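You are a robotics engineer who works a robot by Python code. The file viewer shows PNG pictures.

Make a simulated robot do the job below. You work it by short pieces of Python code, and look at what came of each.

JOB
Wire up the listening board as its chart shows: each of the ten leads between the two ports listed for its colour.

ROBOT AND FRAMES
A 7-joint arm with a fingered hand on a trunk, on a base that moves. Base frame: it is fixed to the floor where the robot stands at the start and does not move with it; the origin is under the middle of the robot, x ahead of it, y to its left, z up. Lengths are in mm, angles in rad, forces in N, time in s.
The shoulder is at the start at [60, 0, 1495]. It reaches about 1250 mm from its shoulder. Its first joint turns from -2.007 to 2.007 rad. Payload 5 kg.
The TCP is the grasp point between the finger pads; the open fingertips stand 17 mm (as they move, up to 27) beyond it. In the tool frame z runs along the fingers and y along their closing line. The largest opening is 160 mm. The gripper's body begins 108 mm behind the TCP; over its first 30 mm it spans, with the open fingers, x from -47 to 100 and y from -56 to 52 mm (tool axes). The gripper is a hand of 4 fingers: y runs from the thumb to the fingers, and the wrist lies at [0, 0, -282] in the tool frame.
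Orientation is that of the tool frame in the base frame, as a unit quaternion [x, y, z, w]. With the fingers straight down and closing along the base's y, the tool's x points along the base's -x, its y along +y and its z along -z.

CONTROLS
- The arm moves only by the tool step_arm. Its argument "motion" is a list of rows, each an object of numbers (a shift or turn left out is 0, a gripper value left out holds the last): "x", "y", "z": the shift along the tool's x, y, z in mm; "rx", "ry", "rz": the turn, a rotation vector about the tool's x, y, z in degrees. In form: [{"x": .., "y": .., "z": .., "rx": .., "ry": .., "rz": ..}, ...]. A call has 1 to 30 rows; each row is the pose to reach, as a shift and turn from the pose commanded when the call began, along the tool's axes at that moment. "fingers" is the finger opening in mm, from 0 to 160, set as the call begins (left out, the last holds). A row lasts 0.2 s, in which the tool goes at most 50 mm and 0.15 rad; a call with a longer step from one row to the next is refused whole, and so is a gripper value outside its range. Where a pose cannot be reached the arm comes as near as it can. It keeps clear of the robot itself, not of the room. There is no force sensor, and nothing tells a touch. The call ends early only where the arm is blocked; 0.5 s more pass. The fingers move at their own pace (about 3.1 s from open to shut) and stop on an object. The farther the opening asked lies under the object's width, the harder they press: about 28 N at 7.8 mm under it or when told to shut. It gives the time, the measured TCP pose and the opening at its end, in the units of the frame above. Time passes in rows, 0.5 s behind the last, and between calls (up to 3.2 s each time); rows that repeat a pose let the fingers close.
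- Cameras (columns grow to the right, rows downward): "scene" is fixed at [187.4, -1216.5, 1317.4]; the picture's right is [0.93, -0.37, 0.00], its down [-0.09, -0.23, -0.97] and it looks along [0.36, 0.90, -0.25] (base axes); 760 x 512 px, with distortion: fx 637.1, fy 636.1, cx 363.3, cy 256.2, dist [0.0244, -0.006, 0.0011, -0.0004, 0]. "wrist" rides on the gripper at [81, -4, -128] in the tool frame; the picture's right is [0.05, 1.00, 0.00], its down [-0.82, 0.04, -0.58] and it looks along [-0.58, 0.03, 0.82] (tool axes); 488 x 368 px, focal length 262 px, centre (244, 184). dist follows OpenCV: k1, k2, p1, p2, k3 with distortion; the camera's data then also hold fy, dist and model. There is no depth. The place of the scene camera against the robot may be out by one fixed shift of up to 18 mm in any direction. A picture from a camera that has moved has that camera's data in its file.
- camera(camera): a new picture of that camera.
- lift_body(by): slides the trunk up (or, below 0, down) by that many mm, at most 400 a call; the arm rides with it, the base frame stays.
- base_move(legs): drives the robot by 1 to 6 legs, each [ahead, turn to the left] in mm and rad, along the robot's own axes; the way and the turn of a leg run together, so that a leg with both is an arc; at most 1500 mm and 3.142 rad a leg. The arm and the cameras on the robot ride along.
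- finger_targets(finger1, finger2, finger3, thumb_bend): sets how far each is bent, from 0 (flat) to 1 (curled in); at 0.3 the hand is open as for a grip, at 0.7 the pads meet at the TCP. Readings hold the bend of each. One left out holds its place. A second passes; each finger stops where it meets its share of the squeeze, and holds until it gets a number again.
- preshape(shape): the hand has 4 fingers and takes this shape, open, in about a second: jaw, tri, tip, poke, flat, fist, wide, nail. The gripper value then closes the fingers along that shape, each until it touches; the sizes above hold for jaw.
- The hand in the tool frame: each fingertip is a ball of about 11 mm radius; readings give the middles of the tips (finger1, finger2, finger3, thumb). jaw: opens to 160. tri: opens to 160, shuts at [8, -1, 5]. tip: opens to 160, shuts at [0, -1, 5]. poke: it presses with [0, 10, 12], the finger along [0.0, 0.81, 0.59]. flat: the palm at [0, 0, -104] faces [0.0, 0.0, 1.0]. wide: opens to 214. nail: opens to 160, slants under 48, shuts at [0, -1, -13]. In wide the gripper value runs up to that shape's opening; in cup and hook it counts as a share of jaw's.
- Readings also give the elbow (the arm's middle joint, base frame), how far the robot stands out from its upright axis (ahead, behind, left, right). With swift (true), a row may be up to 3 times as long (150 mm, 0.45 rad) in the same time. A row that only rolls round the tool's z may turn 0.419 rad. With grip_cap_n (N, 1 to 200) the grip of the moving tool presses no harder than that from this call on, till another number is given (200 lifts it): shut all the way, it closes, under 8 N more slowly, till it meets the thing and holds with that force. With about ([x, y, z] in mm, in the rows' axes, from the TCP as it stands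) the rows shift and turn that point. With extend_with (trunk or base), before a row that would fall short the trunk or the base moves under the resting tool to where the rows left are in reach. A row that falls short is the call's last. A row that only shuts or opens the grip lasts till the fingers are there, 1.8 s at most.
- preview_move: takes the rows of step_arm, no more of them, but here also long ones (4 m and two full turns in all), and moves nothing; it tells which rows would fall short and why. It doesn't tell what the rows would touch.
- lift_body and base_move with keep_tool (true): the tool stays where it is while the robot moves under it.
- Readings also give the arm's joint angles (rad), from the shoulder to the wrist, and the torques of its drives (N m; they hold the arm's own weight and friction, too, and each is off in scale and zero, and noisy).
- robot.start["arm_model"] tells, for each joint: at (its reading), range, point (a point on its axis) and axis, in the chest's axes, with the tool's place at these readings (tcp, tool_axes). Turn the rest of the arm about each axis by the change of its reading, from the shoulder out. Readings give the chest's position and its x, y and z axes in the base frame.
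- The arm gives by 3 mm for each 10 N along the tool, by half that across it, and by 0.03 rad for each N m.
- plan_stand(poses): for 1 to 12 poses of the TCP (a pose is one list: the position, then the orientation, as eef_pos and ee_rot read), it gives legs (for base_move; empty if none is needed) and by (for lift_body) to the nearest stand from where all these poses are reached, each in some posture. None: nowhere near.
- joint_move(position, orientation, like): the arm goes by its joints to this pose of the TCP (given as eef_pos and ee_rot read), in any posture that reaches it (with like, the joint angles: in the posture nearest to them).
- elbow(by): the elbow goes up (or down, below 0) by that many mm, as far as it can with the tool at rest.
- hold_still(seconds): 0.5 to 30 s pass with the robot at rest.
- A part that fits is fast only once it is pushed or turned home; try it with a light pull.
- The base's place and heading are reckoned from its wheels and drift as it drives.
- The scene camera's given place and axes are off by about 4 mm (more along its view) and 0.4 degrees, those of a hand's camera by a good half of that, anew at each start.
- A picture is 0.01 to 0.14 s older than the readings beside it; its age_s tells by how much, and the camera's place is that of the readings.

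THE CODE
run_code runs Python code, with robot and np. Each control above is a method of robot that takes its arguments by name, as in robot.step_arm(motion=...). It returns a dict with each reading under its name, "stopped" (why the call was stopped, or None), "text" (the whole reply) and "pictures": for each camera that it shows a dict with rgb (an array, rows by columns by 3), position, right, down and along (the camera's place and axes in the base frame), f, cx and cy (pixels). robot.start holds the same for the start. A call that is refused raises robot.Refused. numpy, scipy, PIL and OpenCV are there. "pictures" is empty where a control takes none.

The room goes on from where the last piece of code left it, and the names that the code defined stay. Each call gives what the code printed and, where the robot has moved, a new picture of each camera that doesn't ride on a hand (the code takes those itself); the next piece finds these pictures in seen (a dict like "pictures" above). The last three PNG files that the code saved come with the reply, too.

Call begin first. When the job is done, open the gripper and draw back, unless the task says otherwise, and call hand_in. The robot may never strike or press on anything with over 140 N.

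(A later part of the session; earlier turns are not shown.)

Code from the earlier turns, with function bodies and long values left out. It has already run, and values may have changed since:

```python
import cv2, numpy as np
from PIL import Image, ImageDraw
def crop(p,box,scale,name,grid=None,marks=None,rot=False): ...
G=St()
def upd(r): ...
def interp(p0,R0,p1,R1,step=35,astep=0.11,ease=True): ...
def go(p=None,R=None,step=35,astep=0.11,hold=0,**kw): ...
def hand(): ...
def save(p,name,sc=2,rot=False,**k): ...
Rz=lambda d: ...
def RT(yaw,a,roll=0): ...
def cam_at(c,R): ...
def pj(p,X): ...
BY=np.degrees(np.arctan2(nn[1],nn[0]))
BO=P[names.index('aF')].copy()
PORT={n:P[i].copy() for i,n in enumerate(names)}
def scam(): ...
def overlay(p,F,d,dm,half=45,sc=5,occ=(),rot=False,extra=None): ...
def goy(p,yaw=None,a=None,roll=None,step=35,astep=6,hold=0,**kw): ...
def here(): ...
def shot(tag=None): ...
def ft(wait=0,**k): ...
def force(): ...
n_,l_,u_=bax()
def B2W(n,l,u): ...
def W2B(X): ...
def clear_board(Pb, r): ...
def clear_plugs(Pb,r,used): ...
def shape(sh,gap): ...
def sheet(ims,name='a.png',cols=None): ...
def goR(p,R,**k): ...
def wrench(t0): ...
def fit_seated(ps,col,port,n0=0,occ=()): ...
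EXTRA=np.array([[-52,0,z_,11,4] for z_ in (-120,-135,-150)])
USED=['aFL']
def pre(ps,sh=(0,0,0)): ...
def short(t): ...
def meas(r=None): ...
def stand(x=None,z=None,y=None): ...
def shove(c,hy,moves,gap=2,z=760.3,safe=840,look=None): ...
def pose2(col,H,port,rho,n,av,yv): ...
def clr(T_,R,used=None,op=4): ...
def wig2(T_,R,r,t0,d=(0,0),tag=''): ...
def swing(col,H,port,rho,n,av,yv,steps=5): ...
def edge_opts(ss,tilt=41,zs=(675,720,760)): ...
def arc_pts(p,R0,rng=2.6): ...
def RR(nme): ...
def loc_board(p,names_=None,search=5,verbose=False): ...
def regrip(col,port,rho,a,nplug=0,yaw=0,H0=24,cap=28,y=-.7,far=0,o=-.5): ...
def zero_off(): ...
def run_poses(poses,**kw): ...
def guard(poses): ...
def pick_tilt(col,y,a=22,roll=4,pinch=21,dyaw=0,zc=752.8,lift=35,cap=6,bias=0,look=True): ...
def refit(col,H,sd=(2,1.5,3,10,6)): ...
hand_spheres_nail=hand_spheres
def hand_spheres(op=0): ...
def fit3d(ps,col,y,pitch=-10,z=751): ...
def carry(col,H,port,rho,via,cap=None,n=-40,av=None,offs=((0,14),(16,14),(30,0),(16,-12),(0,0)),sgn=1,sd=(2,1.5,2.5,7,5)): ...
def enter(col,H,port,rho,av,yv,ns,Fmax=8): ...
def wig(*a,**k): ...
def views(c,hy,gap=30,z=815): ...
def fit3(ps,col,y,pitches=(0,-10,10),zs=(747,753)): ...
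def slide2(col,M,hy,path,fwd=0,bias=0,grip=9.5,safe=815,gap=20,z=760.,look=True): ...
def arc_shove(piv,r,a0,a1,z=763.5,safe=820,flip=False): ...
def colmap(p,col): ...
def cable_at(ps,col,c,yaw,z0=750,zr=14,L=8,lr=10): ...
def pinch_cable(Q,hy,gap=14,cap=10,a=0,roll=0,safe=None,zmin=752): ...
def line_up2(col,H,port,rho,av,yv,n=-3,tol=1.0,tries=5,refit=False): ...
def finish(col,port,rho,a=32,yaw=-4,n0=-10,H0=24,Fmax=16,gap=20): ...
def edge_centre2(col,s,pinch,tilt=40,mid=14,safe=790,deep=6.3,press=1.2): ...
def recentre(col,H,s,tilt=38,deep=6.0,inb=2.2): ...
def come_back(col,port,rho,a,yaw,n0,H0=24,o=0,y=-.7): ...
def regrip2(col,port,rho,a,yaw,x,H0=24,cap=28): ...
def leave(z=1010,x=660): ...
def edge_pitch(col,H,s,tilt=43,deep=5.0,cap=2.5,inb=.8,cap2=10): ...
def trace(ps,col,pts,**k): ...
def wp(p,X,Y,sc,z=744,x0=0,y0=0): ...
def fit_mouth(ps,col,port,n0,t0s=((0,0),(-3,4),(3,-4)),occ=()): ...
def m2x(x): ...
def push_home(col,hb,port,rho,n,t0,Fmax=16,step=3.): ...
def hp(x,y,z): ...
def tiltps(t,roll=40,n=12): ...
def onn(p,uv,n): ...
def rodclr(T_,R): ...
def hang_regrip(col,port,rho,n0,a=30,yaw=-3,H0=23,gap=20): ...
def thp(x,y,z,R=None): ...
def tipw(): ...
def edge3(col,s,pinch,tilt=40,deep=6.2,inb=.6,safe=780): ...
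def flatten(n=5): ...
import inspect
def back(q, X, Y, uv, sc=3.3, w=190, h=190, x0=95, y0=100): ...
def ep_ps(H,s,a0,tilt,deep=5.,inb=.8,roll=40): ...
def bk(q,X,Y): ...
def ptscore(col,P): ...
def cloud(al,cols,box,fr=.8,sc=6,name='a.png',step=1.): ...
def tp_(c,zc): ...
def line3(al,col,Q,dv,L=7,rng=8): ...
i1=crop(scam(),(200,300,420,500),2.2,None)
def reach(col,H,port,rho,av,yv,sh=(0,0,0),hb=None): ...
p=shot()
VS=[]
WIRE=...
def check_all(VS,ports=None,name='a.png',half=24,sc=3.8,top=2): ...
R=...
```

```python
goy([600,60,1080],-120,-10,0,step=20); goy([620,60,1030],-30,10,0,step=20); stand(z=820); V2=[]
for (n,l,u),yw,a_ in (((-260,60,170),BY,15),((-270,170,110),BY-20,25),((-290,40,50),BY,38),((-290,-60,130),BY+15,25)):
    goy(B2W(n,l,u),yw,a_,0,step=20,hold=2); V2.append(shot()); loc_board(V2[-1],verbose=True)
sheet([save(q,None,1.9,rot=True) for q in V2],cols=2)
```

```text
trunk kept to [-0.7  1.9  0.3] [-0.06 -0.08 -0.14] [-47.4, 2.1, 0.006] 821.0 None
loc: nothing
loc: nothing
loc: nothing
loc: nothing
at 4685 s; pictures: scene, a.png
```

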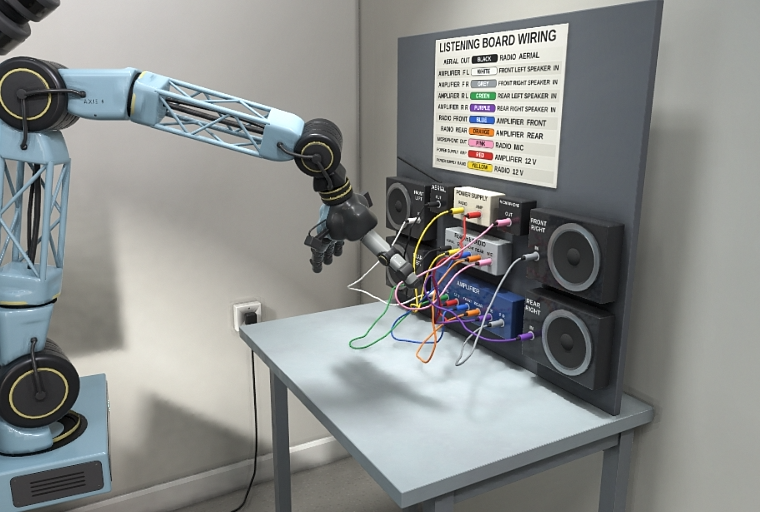

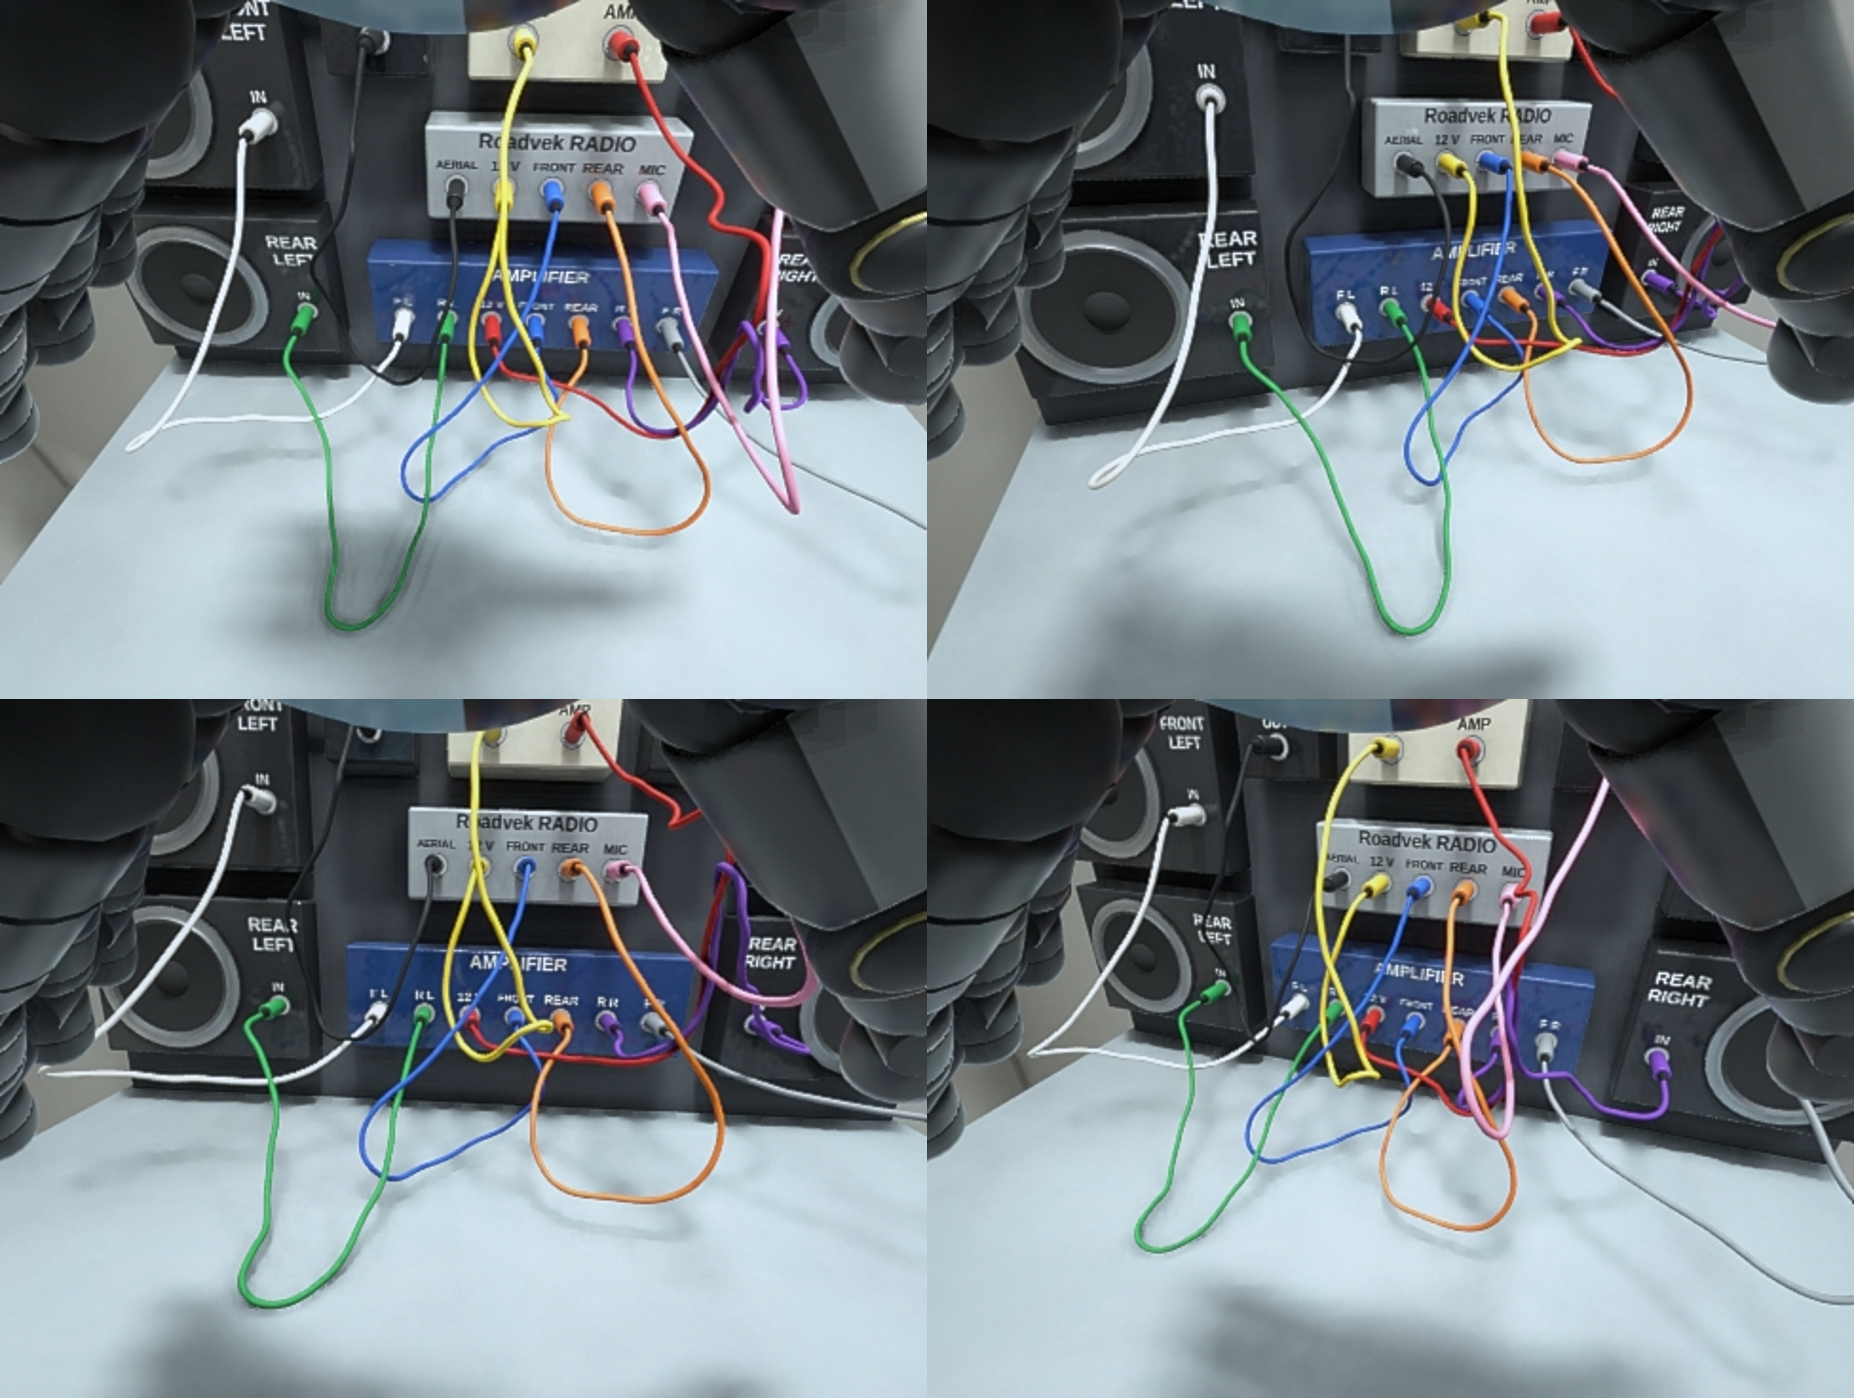

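```python
goy([540,-40,1020],-90,0,0,step=20); ims=[]
def sc_(): return crop(scam(),(250,130,450,310),2.3,None)
upd(robot.preshape(shape='poke')); hand(); ims.append(sc_()); w1=save(shot(),None,1.1,rot=True)
upd(robot.preshape(shape='flat')); hand(); ims.append(sc_())
upd(robot.preshape(shape='poke'))
for k in range(3): ft(0,finger1=1,finger2=0,finger3=1,thumb_bend=1)
hand(); ims.append(sc_()); w2=save(shot(),None,1.1,rot=True)
sheet(ims+[w1,w2],cols=3)
```

```text
poke gap 0.2 bend [0.82, 0.79, 0.81, 0.85] tips [[30.6, 10.4, -37.5], [-0.9, 13.3, -34.7], [-30.3, 12.7, -38.2], [0.0, 1.5, 6.8]]
flat gap 152.3 bend [0.65, 0.52, 0.64, 0.23] tips [[29.8, 12.0, 15.7], [0.5, 38.3, 19.4], [-30.0, 12.6, 16.1], [0.1, 23.3, 3.0]]
fingers gap 50.7 bend [1.0, 0.42, 1.0, 1.0] tips [[29.9, -25.3, -51.8], [0.2, 68.5, -3.3], [-30.0, -24.0, -53.1], [-0.4, 29.2, -32.0]]
at 4697 s; pictures: scene, a.png
```

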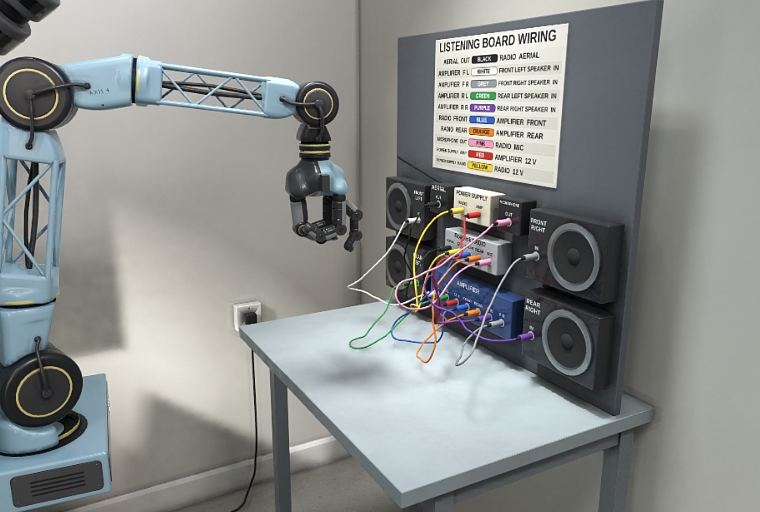

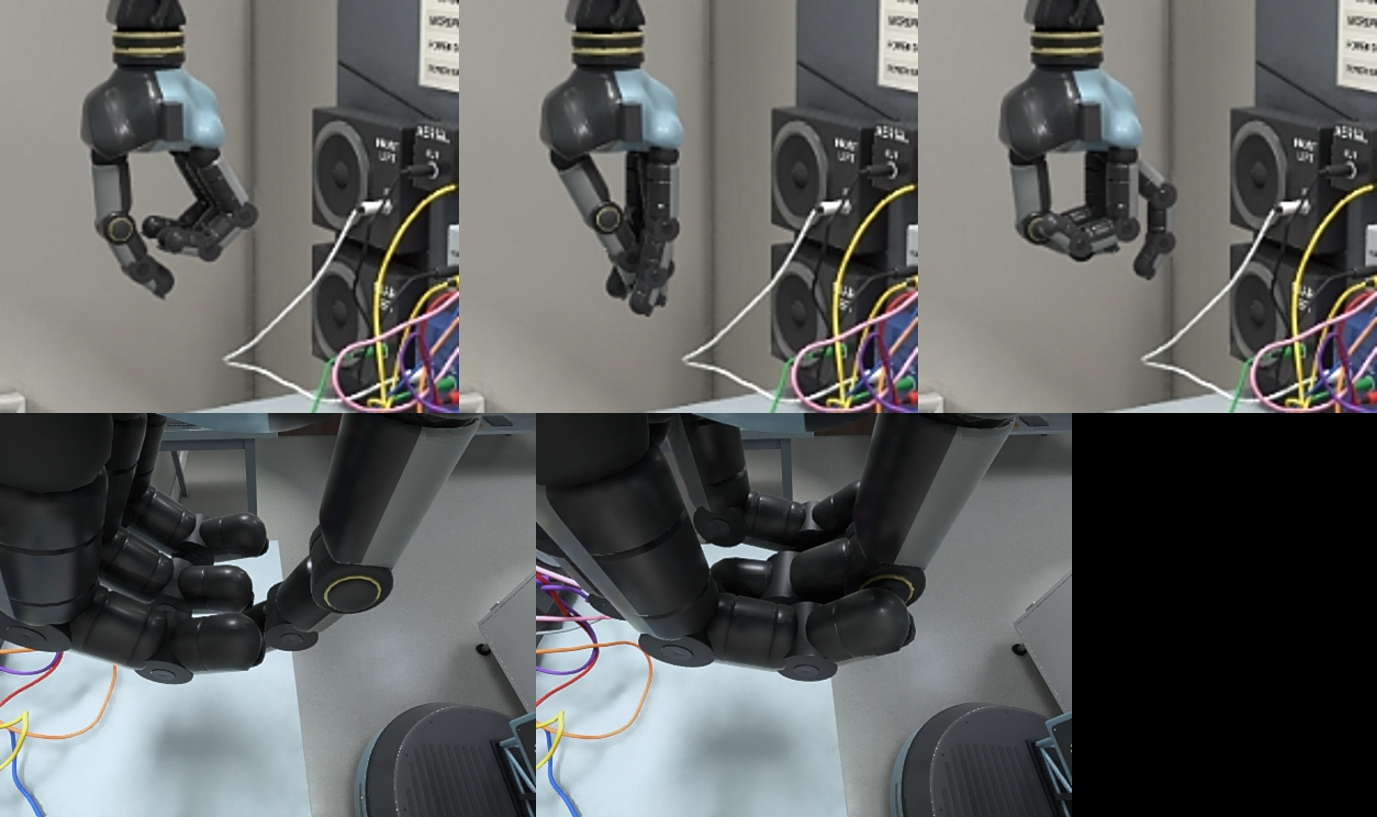

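```python
for k in range(5):
    if G.last['bend'][1]<.02: break
    ft(0,finger2=0)
hand(); i0=sc_()
gn,gl,gu=np.meshgrid(np.arange(-270,-38,3.),np.arange(-200,200,3.),np.arange(-101,250,3.),indexing='ij'); Pb=np.c_[gn.ravel(),gl.ravel(),gu.ravel()]; Pw=BO+Pb@np.array([n_,l_,u_])
UV=[pj(q,Pw) for q in VS+V2]; CC={}
for col in ('yellow','blue','red','green','orange','pink','purple'):
    hit=[]
    for q,uv in zip(VS+V2,UV):
        ok=(uv[:,0]>1)&(uv[:,0]<486)&(uv[:,1]>1)&(uv[:,1]<366); c=colmap(q,col); h=np.zeros(len(uv),bool); h[ok]=c[uv[ok,1].round().astype(int),uv[ok,0].round().astype(int)]>.22; hit.append(h)
    hit=np.array(hit); k=(hit[:5].sum(0)>=3)&(hit[5:].sum(0)>=3); CC[col]=Pb[k]; print(col,k.sum())
def draw_cc(extra=None,name='a.png',sc=1.9):
    box=((-330,10),(-200,260),(-105,260)); ims=[]
    for i,j in ((1,0),(0,2)):
        W,Hh=[int((box[k][1]-box[k][0])*sc) for k in (i,j)]; im=Image.new('RGB',(W,Hh),(235,235,235)); dr=ImageDraw.Draw(im)
        fx=(lambda v:(box[i][1]-v)*sc) if i==1 else (lambda v:(v-box[i][0])*sc); fy=lambda v:(box[j][1]-v)*sc
        for v in range(-300,300,50): dr.line([(fx(v),0),(fx(v),Hh)],fill=(205,205,205)); dr.text((fx(v)+1,0),str(v),fill=0); dr.line([(0,fy(v)),(W,fy(v))],fill=(205,205,205)); dr.text((0,fy(v)),str(v),fill=0)
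        for col,X in CC.items():
            for x in X: a,b=fx(x[i]),fy(x[j]); dr.rectangle([a-1,b-1,a+1,b+1],fill={'yellow':'gold','pink':'hotpink'}.get(col,col))
        if extra is not None:
            for x in extra: a,b,r=fx(x[i]),fy(x[j]),x[3]*sc; dr.ellipse([a-r,b-r,a+r,b+r],outline=(90,90,90))
        ims.append(im)
    return ims
sheet(draw_cc()+[i0])
```

```text
fingers gap 47.6 bend [1.0, 0.0, 1.0, 1.0] tips [[29.9, -25.3, -51.8], [0.5, 126.1, -15.5], [-30.0, -24.0, -53.1], [0.1, 29.6, -48.0]]
yellow 794
blue 1002
red 295
green 1251
orange 396
pink 120
purple 377
at 4701 s; pictures: scene, a.png
```

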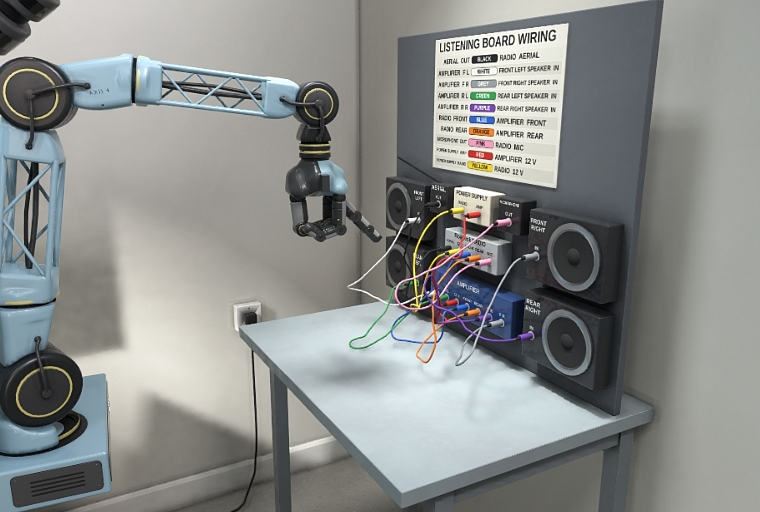

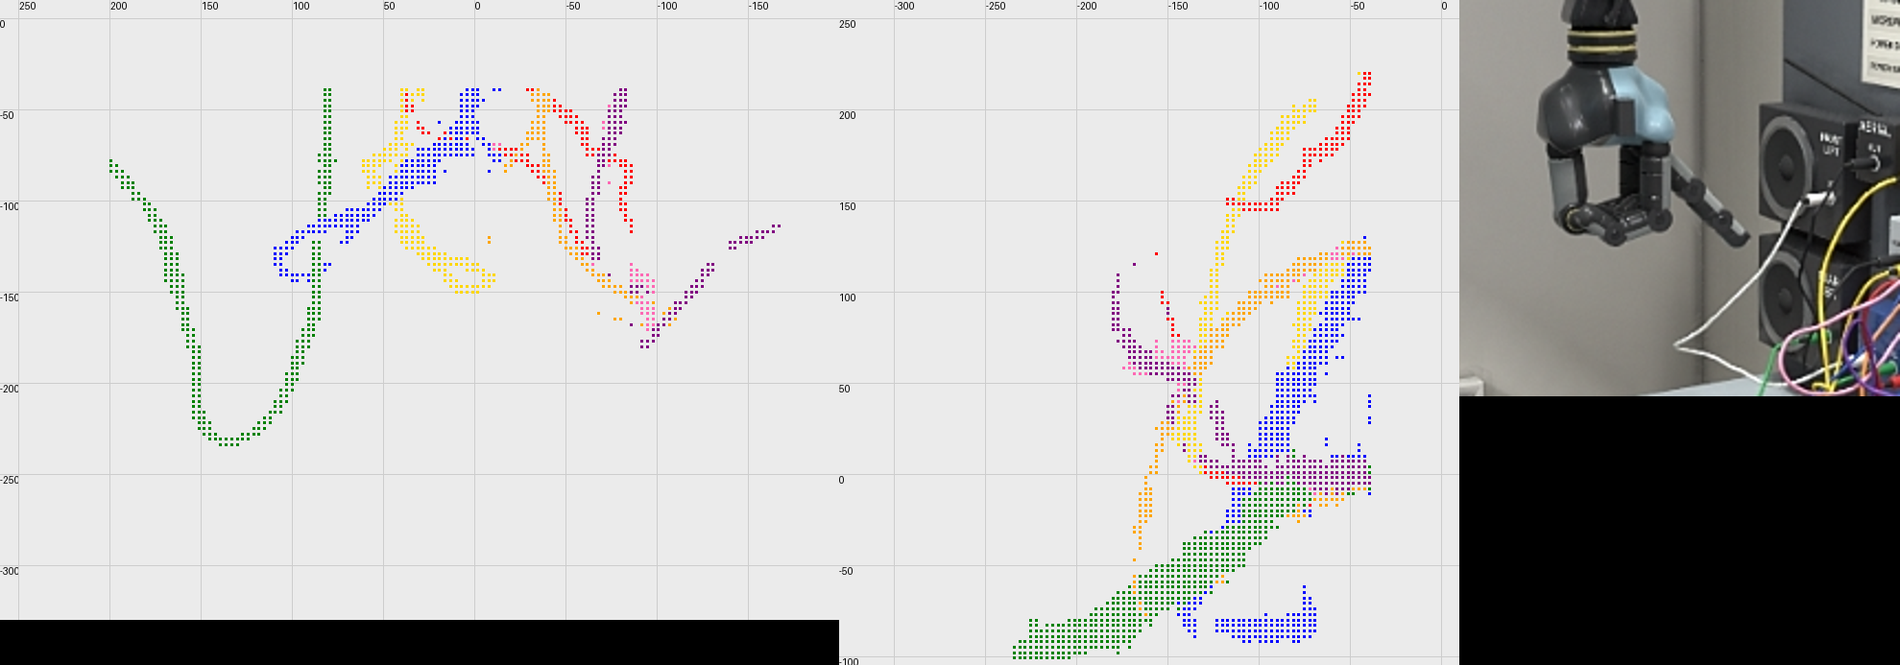

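```python
from scipy.spatial import cKDTree
S0=np.vstack([hand_spheres_nail(0),EXTRA]); print({int(t):(int((S0[:,4]==t).sum()),S0[S0[:,4]==t][:,:3].min(0).round(),S0[S0[:,4]==t][:,:3].max(0).round()) for t in np.unique(S0[:,4])})
def chain3(pts,r,tag,n=6): return [(*(np.array(a)+(np.array(b)-a)*t),r,tag) for a,b in zip(pts[:-1],pts[1:]) for t in np.linspace(0,1,n)]
TIP=np.array([0.3,126.1,-15.5]); DR=np.array([0,88.,85.5]); DR/=np.linalg.norm(DR)
SR=np.vstack([chain3([(0,38,-101),tuple(TIP)],11.5,1,16)]+[chain3([(x,38,-101),(x,36,-42),(x,-3,-35),(x,-25,-52)],12.5,2) for x in (30,-30)]+[chain3([(0,-36,-103),(0,-27,-42),(0,12,-25),(0,30,-48)],14.5,0),S0[S0[:,4]>3]])
blk=np.array(chain3([(-40,125,220),(-70,135,170),(-85,160,80),(-95,140,0),(-95,100,-15),(-85,75,30),(-65,72,100),(-40,72,124)],0,0,10))[:,:3]
pnk=np.array(chain3([(-170,-95,60),(-240,-100,50),(-250,-100,100),(-150,-115,170),(-40,-125,220)],0,0,12))[:,:3]
wht=np.array(chain3([(-40,210,167),(-100,215,100),(-200,290,10),(-100,220,-40),(-40,120,0)],0,0,12))[:,:3]
OBS=np.vstack([CC[c] for c in CC]+[blk,pnk,wht])
def rod_eval(port,R,back=(0,25,50,80,120)):
    tip=PORT[port]-n_*52+u_*2; d=R.apply(DR); pb=W2B(PORT[port]); keep=np.linalg.norm(OBS-(pb+[-48,0,-8]),axis=1)>24; T=cKDTree(OBS[keep]); res=[]
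    T_=tip-R.apply(TIP); Pb=W2B(T_+R.apply(SR[:,:3])); cb=min(clear_board(Pb,SR[:,3]).min(),(Pb[:,2]+103-SR[:,3]).min()); cp=clear_plugs(Pb,SR[:,3],[u for u in USED if u!=port]).min()
    pen=np.zeros(len(SR))
    for b in back:
        Pb=W2B(T_-d*b+R.apply(SR[:,:3])); pen=np.maximum(pen,SR[:,3]-T.query(Pb)[0])
    return cb,cp,pen[SR[:,4]==1].max(),pen[SR[:,4]!=1].max(),T_
CAND={}
for port in ('r12','a12'):
    out=[]
    for yw in range(-130,31,10):
        for a_ in range(-60,91,10):
            for r_ in range(-30,71,10):
                R=RT(yw,a_,r_); d=R.apply(DR); ang=np.degrees(np.arccos(d@n_))
                if ang>32 or R.apply([0,0,1])[2]>-.15: continue
                cb,cp,p1,p2,T_=rod_eval(port,R)
                if cb>15 and cp>10: out.append((round(p1+1.5*p2+.25*ang,1),yw,a_,r_,round(ang),round(cb),round(cp),round(p1),round(p2),np.round([d@n_,d@l_,d@u_],2).tolist()))
    out.sort(); CAND[port]=out; print(port,len(out)); [print(' ',o) for o in out[:14]]
```

```text
{0: (28, array([  -4.,  -67., -103.]), array([  4., -18., -14.])), 1: (28, array([  -4.,   14., -101.]), array([  4.,  60., -12.])), 2: (28, array([  26.,   38., -101.]), array([ 34., 126., -16.])), 3: (28, array([ -34.,   38., -101.]), array([-26., 126., -16.])), 4: (21, array([ -52.,  -32., -150.]), array([  25.,   32., -120.])), 5: (3, array([  60.,   -4., -135.]), array([  88.,   -4., -135.])), 6: (5, array([   0.,    0., -282.]), array([   0.,    0., -180.]))}
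r12 468
  (np.float64(2.6), -30, 80, 10, 10, 41, 17, 0, 0, [0.98, 0.18, 0.01])
  (np.float64(2.9), -110, -60, 20, 12, 41, 17, 0, 0, [0.98, 0.19, -0.08])
  (np.float64(3.0), -30, 80, 0, 12, 41, 18, 0, 0, [0.98, 0.17, -0.12])
  (np.float64(3.5), -80, -10, 40, 11, 41, 17, 0, 0, [0.98, 0.18, -0.06])
  (np.float64(3.5), -60, 60, 30, 14, 41, 15, 0, 0, [0.97, -0.24, 0.06])
  (np.float64(3.5), -30, 70, 10, 14, 41, 17, 0, 0, [0.97, 0.21, -0.11])
  (np.float64(3.6), -110, -20, 50, 15, 41, 16, 0, 0, [0.97, -0.22, 0.13])
  (np.float64(3.7), -40, 50, 20, 15, 41, 18, 0, 0, [0.97, 0.18, -0.18])
  (np.float64(3.8), -60, 20, 30, 15, 41, 18, 0, 0, [0.96, 0.16, -0.21])
  (np.float64(3.9), -130, -50, 40, 15, 41, 15, 0, 0, [0.96, -0.24, 0.12])
  (np.float64(3.9), -40, 60, 20, 8, 41, 19, 2, 0, [0.99, 0.11, -0.08])
  (np.float64(4.0), -120, -30, 40, 16, 41, 14, 0, 0, [0.96, -0.28, -0.0])
  (np.float64(4.2), -100, 0, 40, 17, 41, 14, 0, 0, [0.96, -0.28, -0.07])
  (np.float64(4.2), -80, 30, 40, 17, 41, 14, 0, 0, [0.96, -0.29, -0.0])
a12 226
  (np.float64(8.0), -100, -30, 30, 10, 29, 24, 5, 0, [0.98, 0.07, -0.16])
  (np.float64(8.7), -50, 50, 30, 2, 18, 25, 8, 0, [1.0, 0.02, -0.03])
  (np.float64(8.8), -110, -50, 20, 12, 38, 23, 5, 0, [0.98, 0.11, -0.18])
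  (np.float64(9.0), -80, -10, 30, 17, 36, 22, 5, 0, [0.95, 0.18, -0.24])
  (np.float64(9.1), -90, -20, 30, 14, 35, 23, 6, 0, [0.97, 0.13, -0.21])
  (np.float64(9.4), -100, -40, 20, 18, 40, 22, 5, 0, [0.95, 0.19, -0.26])
  (np.float64(9.5), -90, -30, 20, 24, 40, 20, 4, 0, [0.91, 0.25, -0.32])
  (np.float64(10.0), -50, 40, 30, 9, 24, 23, 6, 1, [0.99, 0.12, -0.1])
  (np.float64(10.3), -60, 30, 30, 10, 30, 25, 6, 1, [0.99, 0.05, -0.16])
  (np.float64(10.4), -70, 0, 30, 20, 37, 20, 5, 0, [0.94, 0.23, -0.24])
  (np.float64(10.5), -30, 50, 30, 21, 18, 15, 3, 2, [0.93, 0.36, -0.03])
  (np.float64(10.8), -120, -60, 10, 13, 40, 25, 8, 0, [0.98, 0.03, -0.22])
  (np.float64(11.0), -70, 70, 10, 28, 25, 12, 4, 0, [0.88, -0.46, -0.11])
  (np.float64(11.4), -60, 20, 30, 15, 35, 22, 5, 2, [0.96, 0.16, -0.21])
at 4701 s; pictures: none, as the robot has not moved
```

```python
def rod_T(port,R,n,du=2.,dl=0.): return PORT[port]+n_*n+u_*du+l_*dl-R.apply(TIP)
def rod_ps(port,yw,a_,r_,back=150):
    R=RT(yw,a_,r_); d=R.apply(DR); T1=rod_T(port,R,-62); T0=T1-d*back
    return interp(G.p,G.R,T0,R)+[(T1-d*b,R) for b in (100,50,0)]+[(rod_T(port,R,-44),R)]
z0=G.last['chest position'][2]; print(z0)
for port,opts in (('r12',((-100,0,40),(-80,-10,40),(-60,20,30),(-90,-15,35))),('a12',((-90,-20,30),(-100,-30,30),(-80,-10,30),(-70,0,30)))):
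    for o in opts: print(port,o,[(z,short(pre(rod_ps(port,*o),(0,0,z0-z)))) for z in (720,770,820,870)])
R=RT(-80,-10,40); T_=rod_T('r12',R,-52); R2=RT(-90,-20,30); T2=rod_T('a12',R2,-52)
sheet(draw_cc(np.c_[W2B(T_+R.apply(SR[:,:3])),SR[:,3]],sc=1.2)+draw_cc(np.c_[W2B(T2+R2.apply(SR[:,:3])),SR[:,3]],sc=1.2))
```

```text
821.1
r12 (-100, 0, 40) [(720, 'ok'), (770, 'ok'), (820, 'ok'), (870, 'ok')]
r12 (-80, -10, 40) [(720, 'ok'), (770, 'ok'), (820, 'ok'), (870, 'ok')]
r12 (-60, 20, 30) [(720, 'ok'), (770, 'ok'), (820, 'ok'), (870, 'ok')]
r12 (-90, -15, 35) [(720, 'ok'), (770, 'ok'), (820, 'ok'), (870, 'ok')]
a12 (-90, -20, 30) [(720, 'ok'), (770, 'ok'), (820, 'ok'), (870, 'ok')]
a12 (-100, -30, 30) [(720, 'ok'), (770, 'ok'), (820, 'ok'), (870, 'ok')]
a12 (-80, -10, 30) [(720, 'ok'), (770, 'ok'), (820, 'ok'), (870, 'ok')]
a12 (-70, 0, 30) [(720, 'ok'), (770, 'ok'), (820, 'ok'), (870, 'ok')]
at 4701 s; pictures: scene, a.png
```

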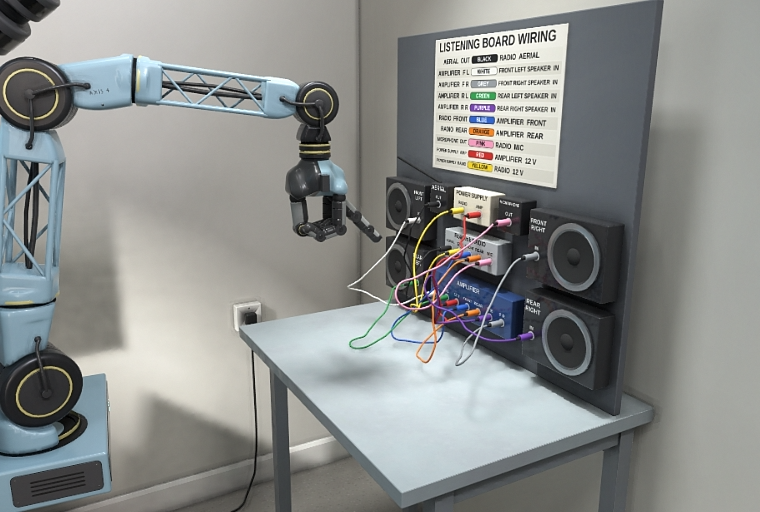

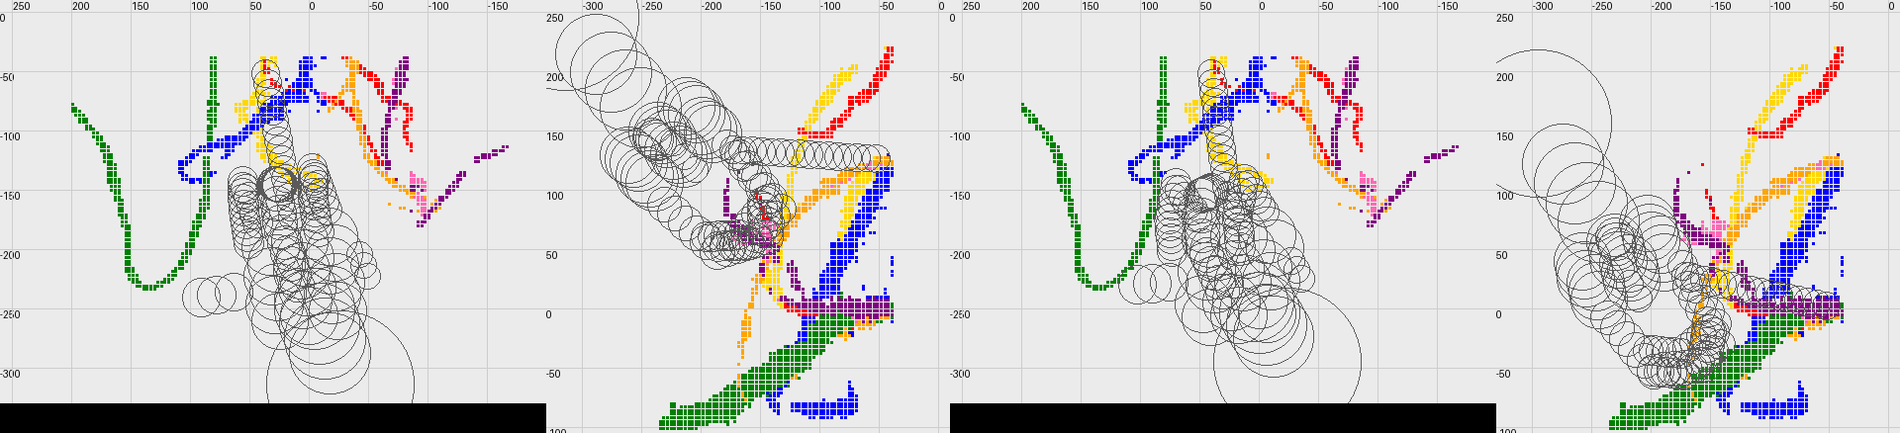

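```python
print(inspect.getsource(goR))
def tipb():
    pm,Rm=meas(); return W2B(pm+Rm.apply(G.last['fingertips'][1]))
def rod_go(port,R,n,du=2.,dl=0.,step=5,hold=1):
    T_=rod_T(port,R,n,du,dl); goR(T_,R,step=step,hold=hold); return tipb()-W2B(PORT[port])
G.margin=-99; port='r12'; ang=(-100,0,40); R=RT(*ang); d=R.apply(DR); T1=rod_T(port,R,-68)
goy(T1-d*170,*ang,step=18,astep=5,hold=2); goy(T1-d*70,step=10,hold=2); i1=crop(scam(),(340,190,520,340),3.4,None)
goy(T1-d*20,step=6,hold=2); print(rod_go(port,R,-68,hold=2)); print(rod_go(port,R,-68,hold=2)); hand()
p=shot(); loc_board(p,verbose=True)
sheet([i1,crop(scam(),(400,220,490,295),6.8,None),save(p,None,1.35,rot=True)])
```

```text
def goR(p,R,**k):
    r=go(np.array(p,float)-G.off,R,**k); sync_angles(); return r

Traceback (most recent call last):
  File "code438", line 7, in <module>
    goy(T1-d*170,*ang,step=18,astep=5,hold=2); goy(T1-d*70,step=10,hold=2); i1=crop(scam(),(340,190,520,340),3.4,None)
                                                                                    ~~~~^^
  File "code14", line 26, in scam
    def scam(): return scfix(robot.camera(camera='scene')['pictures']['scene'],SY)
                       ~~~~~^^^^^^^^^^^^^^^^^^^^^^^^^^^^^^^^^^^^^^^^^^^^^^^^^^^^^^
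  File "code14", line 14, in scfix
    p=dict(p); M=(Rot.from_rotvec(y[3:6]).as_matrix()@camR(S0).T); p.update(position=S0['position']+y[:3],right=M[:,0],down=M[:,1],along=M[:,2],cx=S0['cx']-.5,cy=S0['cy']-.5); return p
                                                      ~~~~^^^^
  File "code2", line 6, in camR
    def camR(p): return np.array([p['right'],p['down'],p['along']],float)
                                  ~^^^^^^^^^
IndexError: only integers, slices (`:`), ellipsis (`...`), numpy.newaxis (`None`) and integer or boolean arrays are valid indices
at 4707 s; pictures: scene
```

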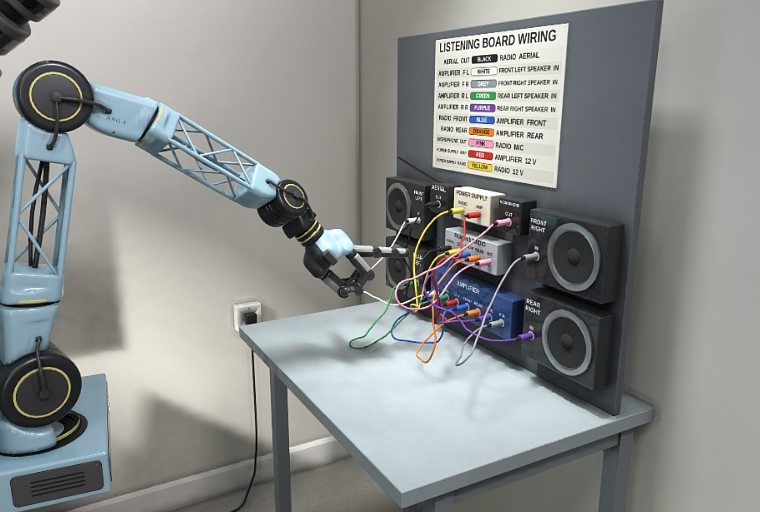

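```python
S0={k:(np.array(v,float) if k in ('position','right','down','along') else v) for k,v in robot.start['pictures']['scene'].items()}
s=scam(); print(pj(s,PORT['r12']))
i1=crop(s,(340,190,520,340),3.4,None)
goy(T1-d*20,step=6,hold=2); print(rod_go(port,R,-68,hold=2)); hand()
p=shot(); loc_board(p,verbose=True); print(G.off)
s=scam(); sheet([i1,crop(s,(400,220,490,295),6.8,None,marks=pj(s,np.array([PORT['r12']-n_*42,B2W(*tipb())]))),save(p,None,1.35,rot=True)])
```

```text
[458.86 250.64]
[-69.16  -0.24   1.46]
fingers gap 48.2 bend [1.0, 0.0, 1.0, 1.0] tips [[29.9, -25.3, -51.8], [0.5, 126.1, -15.5], [-30.0, -24.0, -53.1], [-0.2, 29.5, -50.0]]
loc {'a12': 35, 'aF': 23, 'aRL': 35} [ 0.18 -0.39  1.15] [-0.01 -0.02 -0.06] mad 0.09
[ 1.11 -1.98 -0.16]
at 4712 s; pictures: scene, a.png
```

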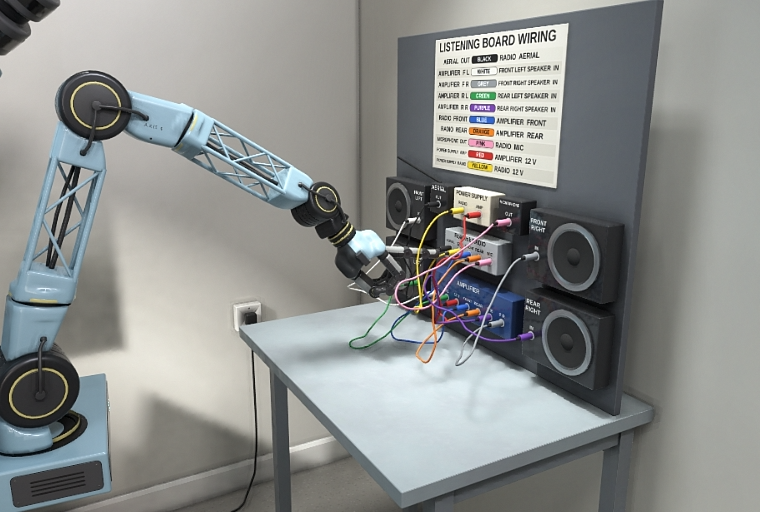

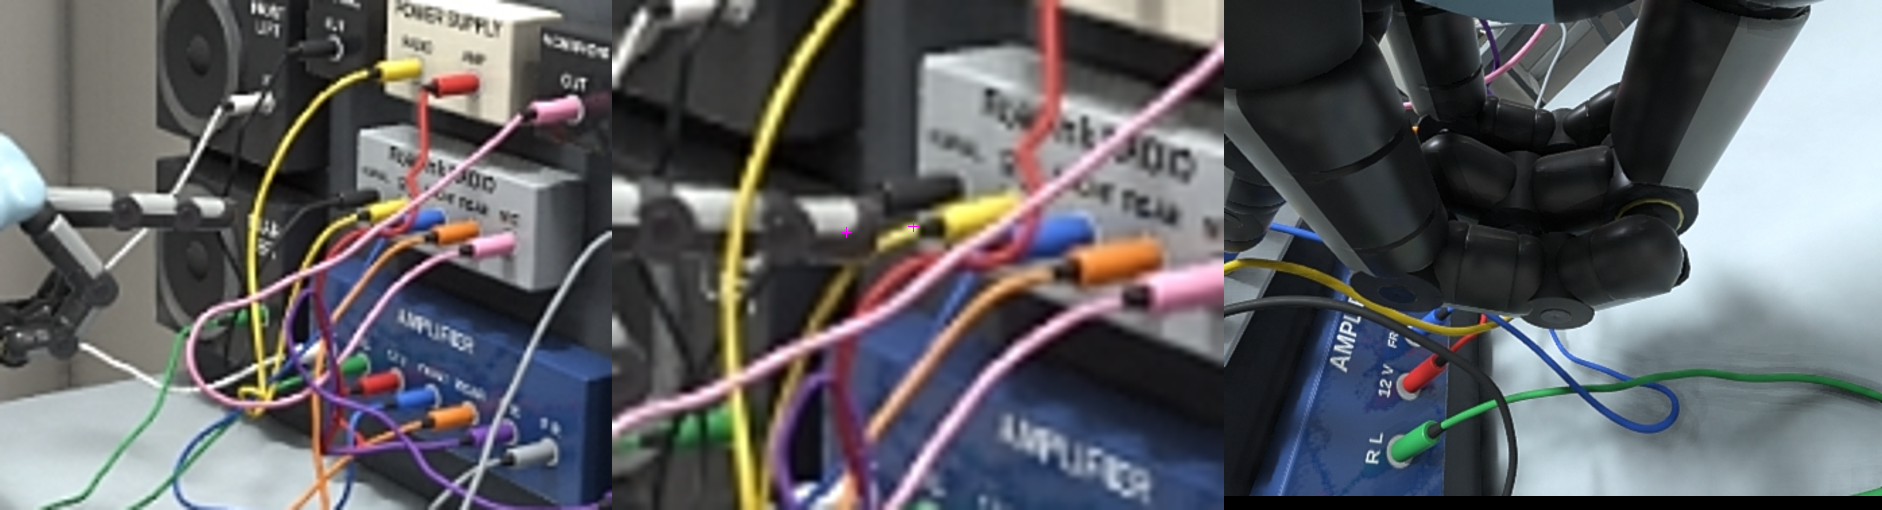

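```python
for col,pt in (('red','a12'),('green','aRL')): x,s_,m=fit_seated([p],col,pt,n0=-1); print(pt,x.round(1),round(s_,2))
def press(port,R,ns,Fmax=13,du=1.5,dl=0.):
    t0=force(); ims=[]
    for n in ns:
        tb=rod_go(port,R,n,du,dl,step=3,hold=2); F=wrench(t0); print(n,'tip',tb.round(1),'F',F.round(1),'bend',G.last['bend'][1])
        if F[0]>Fmax or np.abs(tb[1:]-[dl,du]).max()>5: break
    return t0
t0=press(port,R,[-63,-59,-56,-54,-52,-50,-48,-46,-44],du=1.0)
s=scam(); sheet([crop(s,(400,220,490,295),8,None,marks=pj(s,np.array([PORT['r12']-n_*40,B2W(*tipb())])))])
```

```text
a12 [-3.6 -0.2  0.2  2.6 -0.2] 0.99
aRL [-0.2 -0.1  0.   0.1  0.7] 1.17
-63 tip [-64.9  -2.3   0.9] F [0.8 1.  1.2] bend 0.0
-59 tip [-62.2  -1.5   2. ] F [-0.7  0.9  1.4] bend 0.0
-56 tip [-59.   -1.8   1.4] F [-0.1  1.7  1.5] bend 0.0
-54 tip [-54.6  -0.5   2.1] F [-0.1  0.4  1.9] bend 0.0
-52 tip [-52.9  -1.5   2.2] F [0.2 1.1 2. ] bend 0.0
-50 tip [-50.8  -0.8   2.4] F [0.4 1.5 1.6] bend 0.0
-48 tip [-49.2  -0.7   2.9] F [0.4 0.8 1.3] bend 0.0
-46 tip [-46.4  -1.6   9.3] F [-0.2  0.6  1.5] bend 0.0
at 4721 s; pictures: scene, a.png
```

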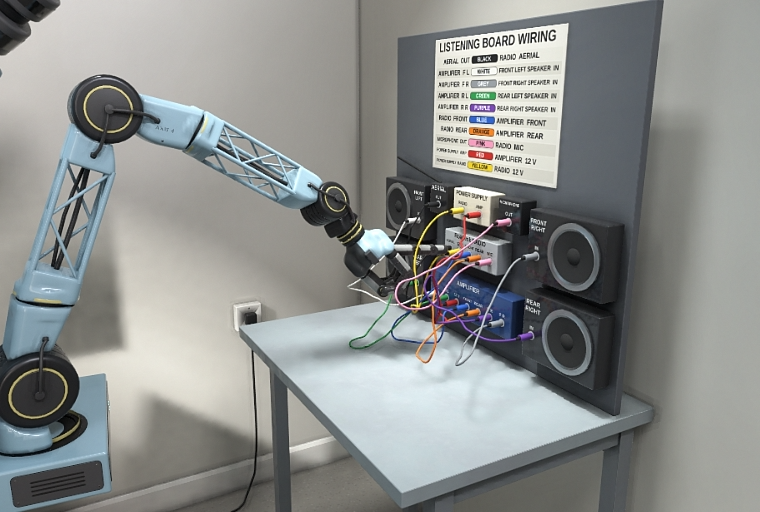

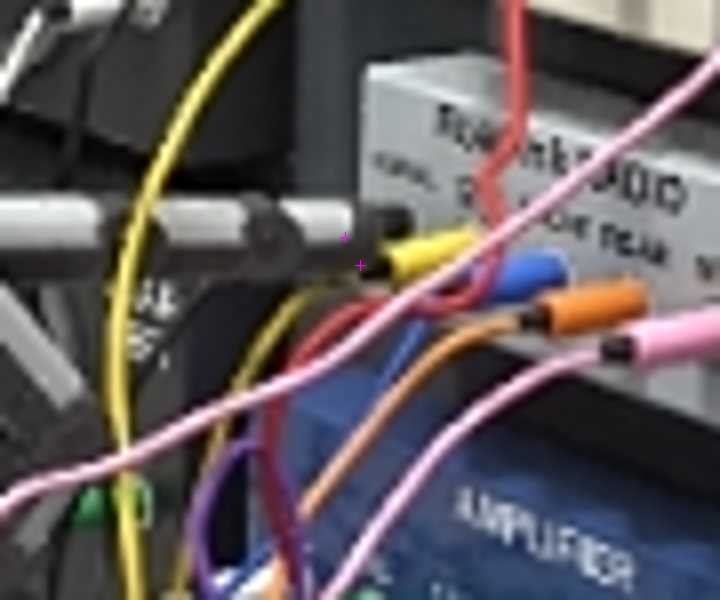

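```python
rod_go(port,R,-60,du=4,step=4); goy(T1-d*40,step=6); goy(T1-d*170,step=12,hold=1); hand()
goy([600,60,1010],-40,20,10,step=15,astep=5)
upd(robot.preshape(shape='flat')); shape('tip',20); G.mode='tip'; go(fingers=0,grip_cap_n=28,hold=5); flatten(); hand()
TP=(np.array(G.last['fingertips'][1])+np.array(G.last['fingertips'][3]))/2; print(TP)
ST=np.vstack([hand_spheres(-5),EXTRA])
def tip_eval(port,R,back=(0,25,50,80,120)):
    tip=PORT[port]-n_*49; dd=R.apply([0,0,1]); dd=(dd+n_)/np.linalg.norm(dd+n_); pb=W2B(PORT[port]); keep=np.linalg.norm(OBS-(pb+[-48,0,-8]),axis=1)>24; T=cKDTree(OBS[keep])
    T_=tip-R.apply(TP); Pb=W2B(T_+R.apply(ST[:,:3])); cb=min(clear_board(Pb,ST[:,3]).min(),(Pb[:,2]+103-ST[:,3]).min()); cp=clear_plugs(Pb,ST[:,3],[u for u in USED if u!=port]).min()
    hit=set()
    for b in np.arange(0,160,12):
        Pb=W2B(T_-dd*b+R.apply(ST[:,:3]))
        for lst in T.query_ball_point(Pb,ST[:,3]): hit.update(lst)
    return cb,cp,len(hit)
for port in ('r12','a12'):
    out=[]
    for yw in (-20,-10,0,10,20):
        for a_ in (35,45,55,65,75):
            for r_ in (-40,-20,0,20,40,60):
                R=Rz(yw)*RT(BY,a_,r_); cb,cp,h_=tip_eval(port,R)
                if cb>8 and cp>3: out.append((h_,yw,a_,r_,round(cb),round(cp)))
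    out.sort(); print(port,out[:14])
```

```text
fingers gap 47.2 bend [1.0, 0.0, 1.0, 1.0] tips [[29.9, -25.3, -51.8], [-0.6, 125.9, -15.7], [-30.0, -24.0, -53.1], [0.0, 29.2, -50.8]]
fingers gap 124.3 bend [0.01, 0.71, 0.01, 0.7] tips [[30.3, 125.7, -15.8], [-0.6, 5.0, 6.0], [-30.1, 124.0, -14.7], [0.2, -10.5, 3.1]]
[-0.2  -2.75  4.55]
r12 [(20, 20, 65, -40, 35, 5), (21, 10, 75, -40, 36, 5), (26, 20, 75, -40, 34, 6), (29, -10, 75, 40, 37, 4), (33, -20, 65, 40, 19, 5), (34, 0, 75, -40, 37, 4), (45, -10, 75, -40, 32, 3), (78, 10, 75, 60, 36, 6), (88, 20, 75, 60, 35, 4)]
a12 [(136, -20, 75, 40, 27, 11), (174, -10, 75, 40, 36, 7), (202, -20, 65, 40, 24, 8), (230, 20, 45, 0, 33, 3), (281, -20, 55, 40, 18, 3)]
at 4741 s; pictures: scene
```

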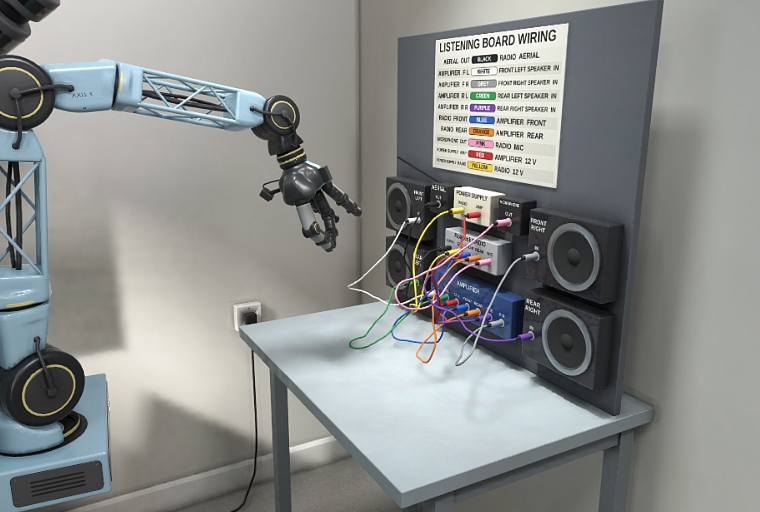

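```python
def rigid(Pb,r,skip):
    c=np.full(len(Pb),99.)
    for u in USED:
        if u==skip: continue
        q=W2B(PORT[u]); rad=np.hypot(Pb[:,1]-q[1],Pb[:,2]-q[2])
        for L,rr in ((30,7.),(41,4.)): c=np.minimum(c,np.hypot(np.maximum(rad-rr,0),np.maximum(q[0]-L-Pb[:,0],0))-r)
    return c
def tip_eval(port,R):
    tip=PORT[port]-n_*47; dd=R.apply([0,0,1]); dd=(dd+n_)/np.linalg.norm(dd+n_); pb=W2B(PORT[port]); keep=np.linalg.norm(OBS-(pb+[-48,0,-8]),axis=1)>24; T=cKDTree(OBS[keep])
    T_=tip-R.apply(TP); Pb=W2B(T_+R.apply(ST[:,:3])); cb=min(clear_board(Pb,ST[:,3]).min(),(Pb[:,2]+103-ST[:,3]).min()); cp=rigid(Pb,ST[:,3],port).min(); hit=set()
    for b in np.arange(0,160,12):
        for lst in T.query_ball_point(W2B(T_-dd*b+R.apply(ST[:,:3])),ST[:,3]): hit.update(lst)
    return cb,cp,len(hit)
def tip_ps(port,R):
    dd=R.apply([0,0,1]); dd=(dd+n_)/np.linalg.norm(dd+n_); T1=PORT[port]-n_*62-R.apply(TP)
    return interp(G.p,G.R,T1-dd*150,R)+[(T1-dd*b,R) for b in (100,50,0)]+[(T1+n_*20,R)]
z0=G.last['chest position'][2]
for port in ('r12','a12'):
    out=[]
    for yw in (-20,-10,0,10,20):
        for a_ in (45,55,65,75):
            for r_ in (-60,-40,-20,0,20,40,60):
                R=Rz(yw)*RT(BY,a_,r_); cb,cp,h_=tip_eval(port,R); ang=np.degrees(np.arccos(R.apply([0,0,1])@n_))
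                if cb>10 and cp>6 and ang<42: out.append((h_,yw,a_,r_,round(cb),round(cp),round(ang)))
    out.sort(); print(port)
    for o in out[:10]: print('  ',o,[(z,short(pre(tip_ps(port,Rz(o[1])*RT(BY,o[2],o[3])),(0,0,z0-z)))[-8:]) for z in (700,760,820)])
```

```text
r12
   (10, 20, 45, -20, 32, 10, 42) [(700, 'ok'), (760, 'ok'), (820, 'ok')]
   (11, 10, 55, -20, 34, 9, 33) [(700, 'ok'), (760, 'ok'), (820, 'ok')]
   (13, 10, 65, -20, 34, 10, 23) [(700, 'ok'), (760, '5,16,17B'), (820, 'ok')]
   (16, 0, 75, 20, 35, 9, 15) [(700, '2,13,14B'), (760, '2,13,14B'), (820, '2,13,14B')]
   (16, 10, 55, 0, 33, 7, 36) [(700, 'ok'), (760, 'ok'), (820, 'ok')]
   (16, 20, 55, -20, 32, 9, 33) [(700, 'ok'), (760, 'ok'), (820, '5,16,17P')]
   (18, 0, 65, 20, 35, 9, 25) [(700, 'ok'), (760, 'ok'), (820, '1,12,13P')]
   (18, 10, 65, 0, 33, 7, 27) [(700, 'ok'), (760, '3,14,15B'), (820, '3,14,15P')]
   (18, 10, 75, -20, 34, 9, 15) [(700, '6,17,18B'), (760, 'ok'), (820, 'ok')]
   (19, 0, 55, 20, 35, 8, 35) [(700, 'ok'), (760, 'ok'), (820, 'ok')]
a12
   (135, -20, 75, 40, 25, 14, 15) [(700, 'ok'), (760, 'ok'), (820, 'ok')]
   (175, -10, 75, 40, 34, 15, 11) [(700, 'ok'), (760, 'ok'), (820, 'ok')]
   (176, -10, 75, 20, 34, 8, 15) [(700, '2,13,14P'), (760, '2,13,14P'), (820, '2,13,14P')]
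   (201, 0, 75, 40, 35, 16, 15) [(700, '2,13,14P'), (760, '2,13,14P'), (820, '2,13,14P')]
   (204, -20, 65, 40, 22, 15, 19) [(700, 'ok'), (760, 'ok'), (820, '0,11,12P')]
   (206, 0, 75, 20, 35, 12, 15) [(700, '2,13,14B'), (760, 'ok'), (820, 'ok')]
   (222, 20, 65, 0, 32, 7, 32) [(700, '5,16,17P'), (760, '5,16,17P'), (820, '5,16,17P')]
   (223, 10, 65, 0, 33, 10, 27) [(700, '3,14,15B'), (760, '3,14,15P'), (820, '3,14,15B')]
   (225, 10, 55, 0, 33, 10, 36) [(700, 'ok'), (760, '1,12,13P'), (820, '3,14,15P')]
   (232, -10, 65, 40, 34, 16, 20) [(700, '1,12,13P'), (760, '1,12,13P'), (820, '1,12,13P')]
at 4741 s; pictures: scene
```

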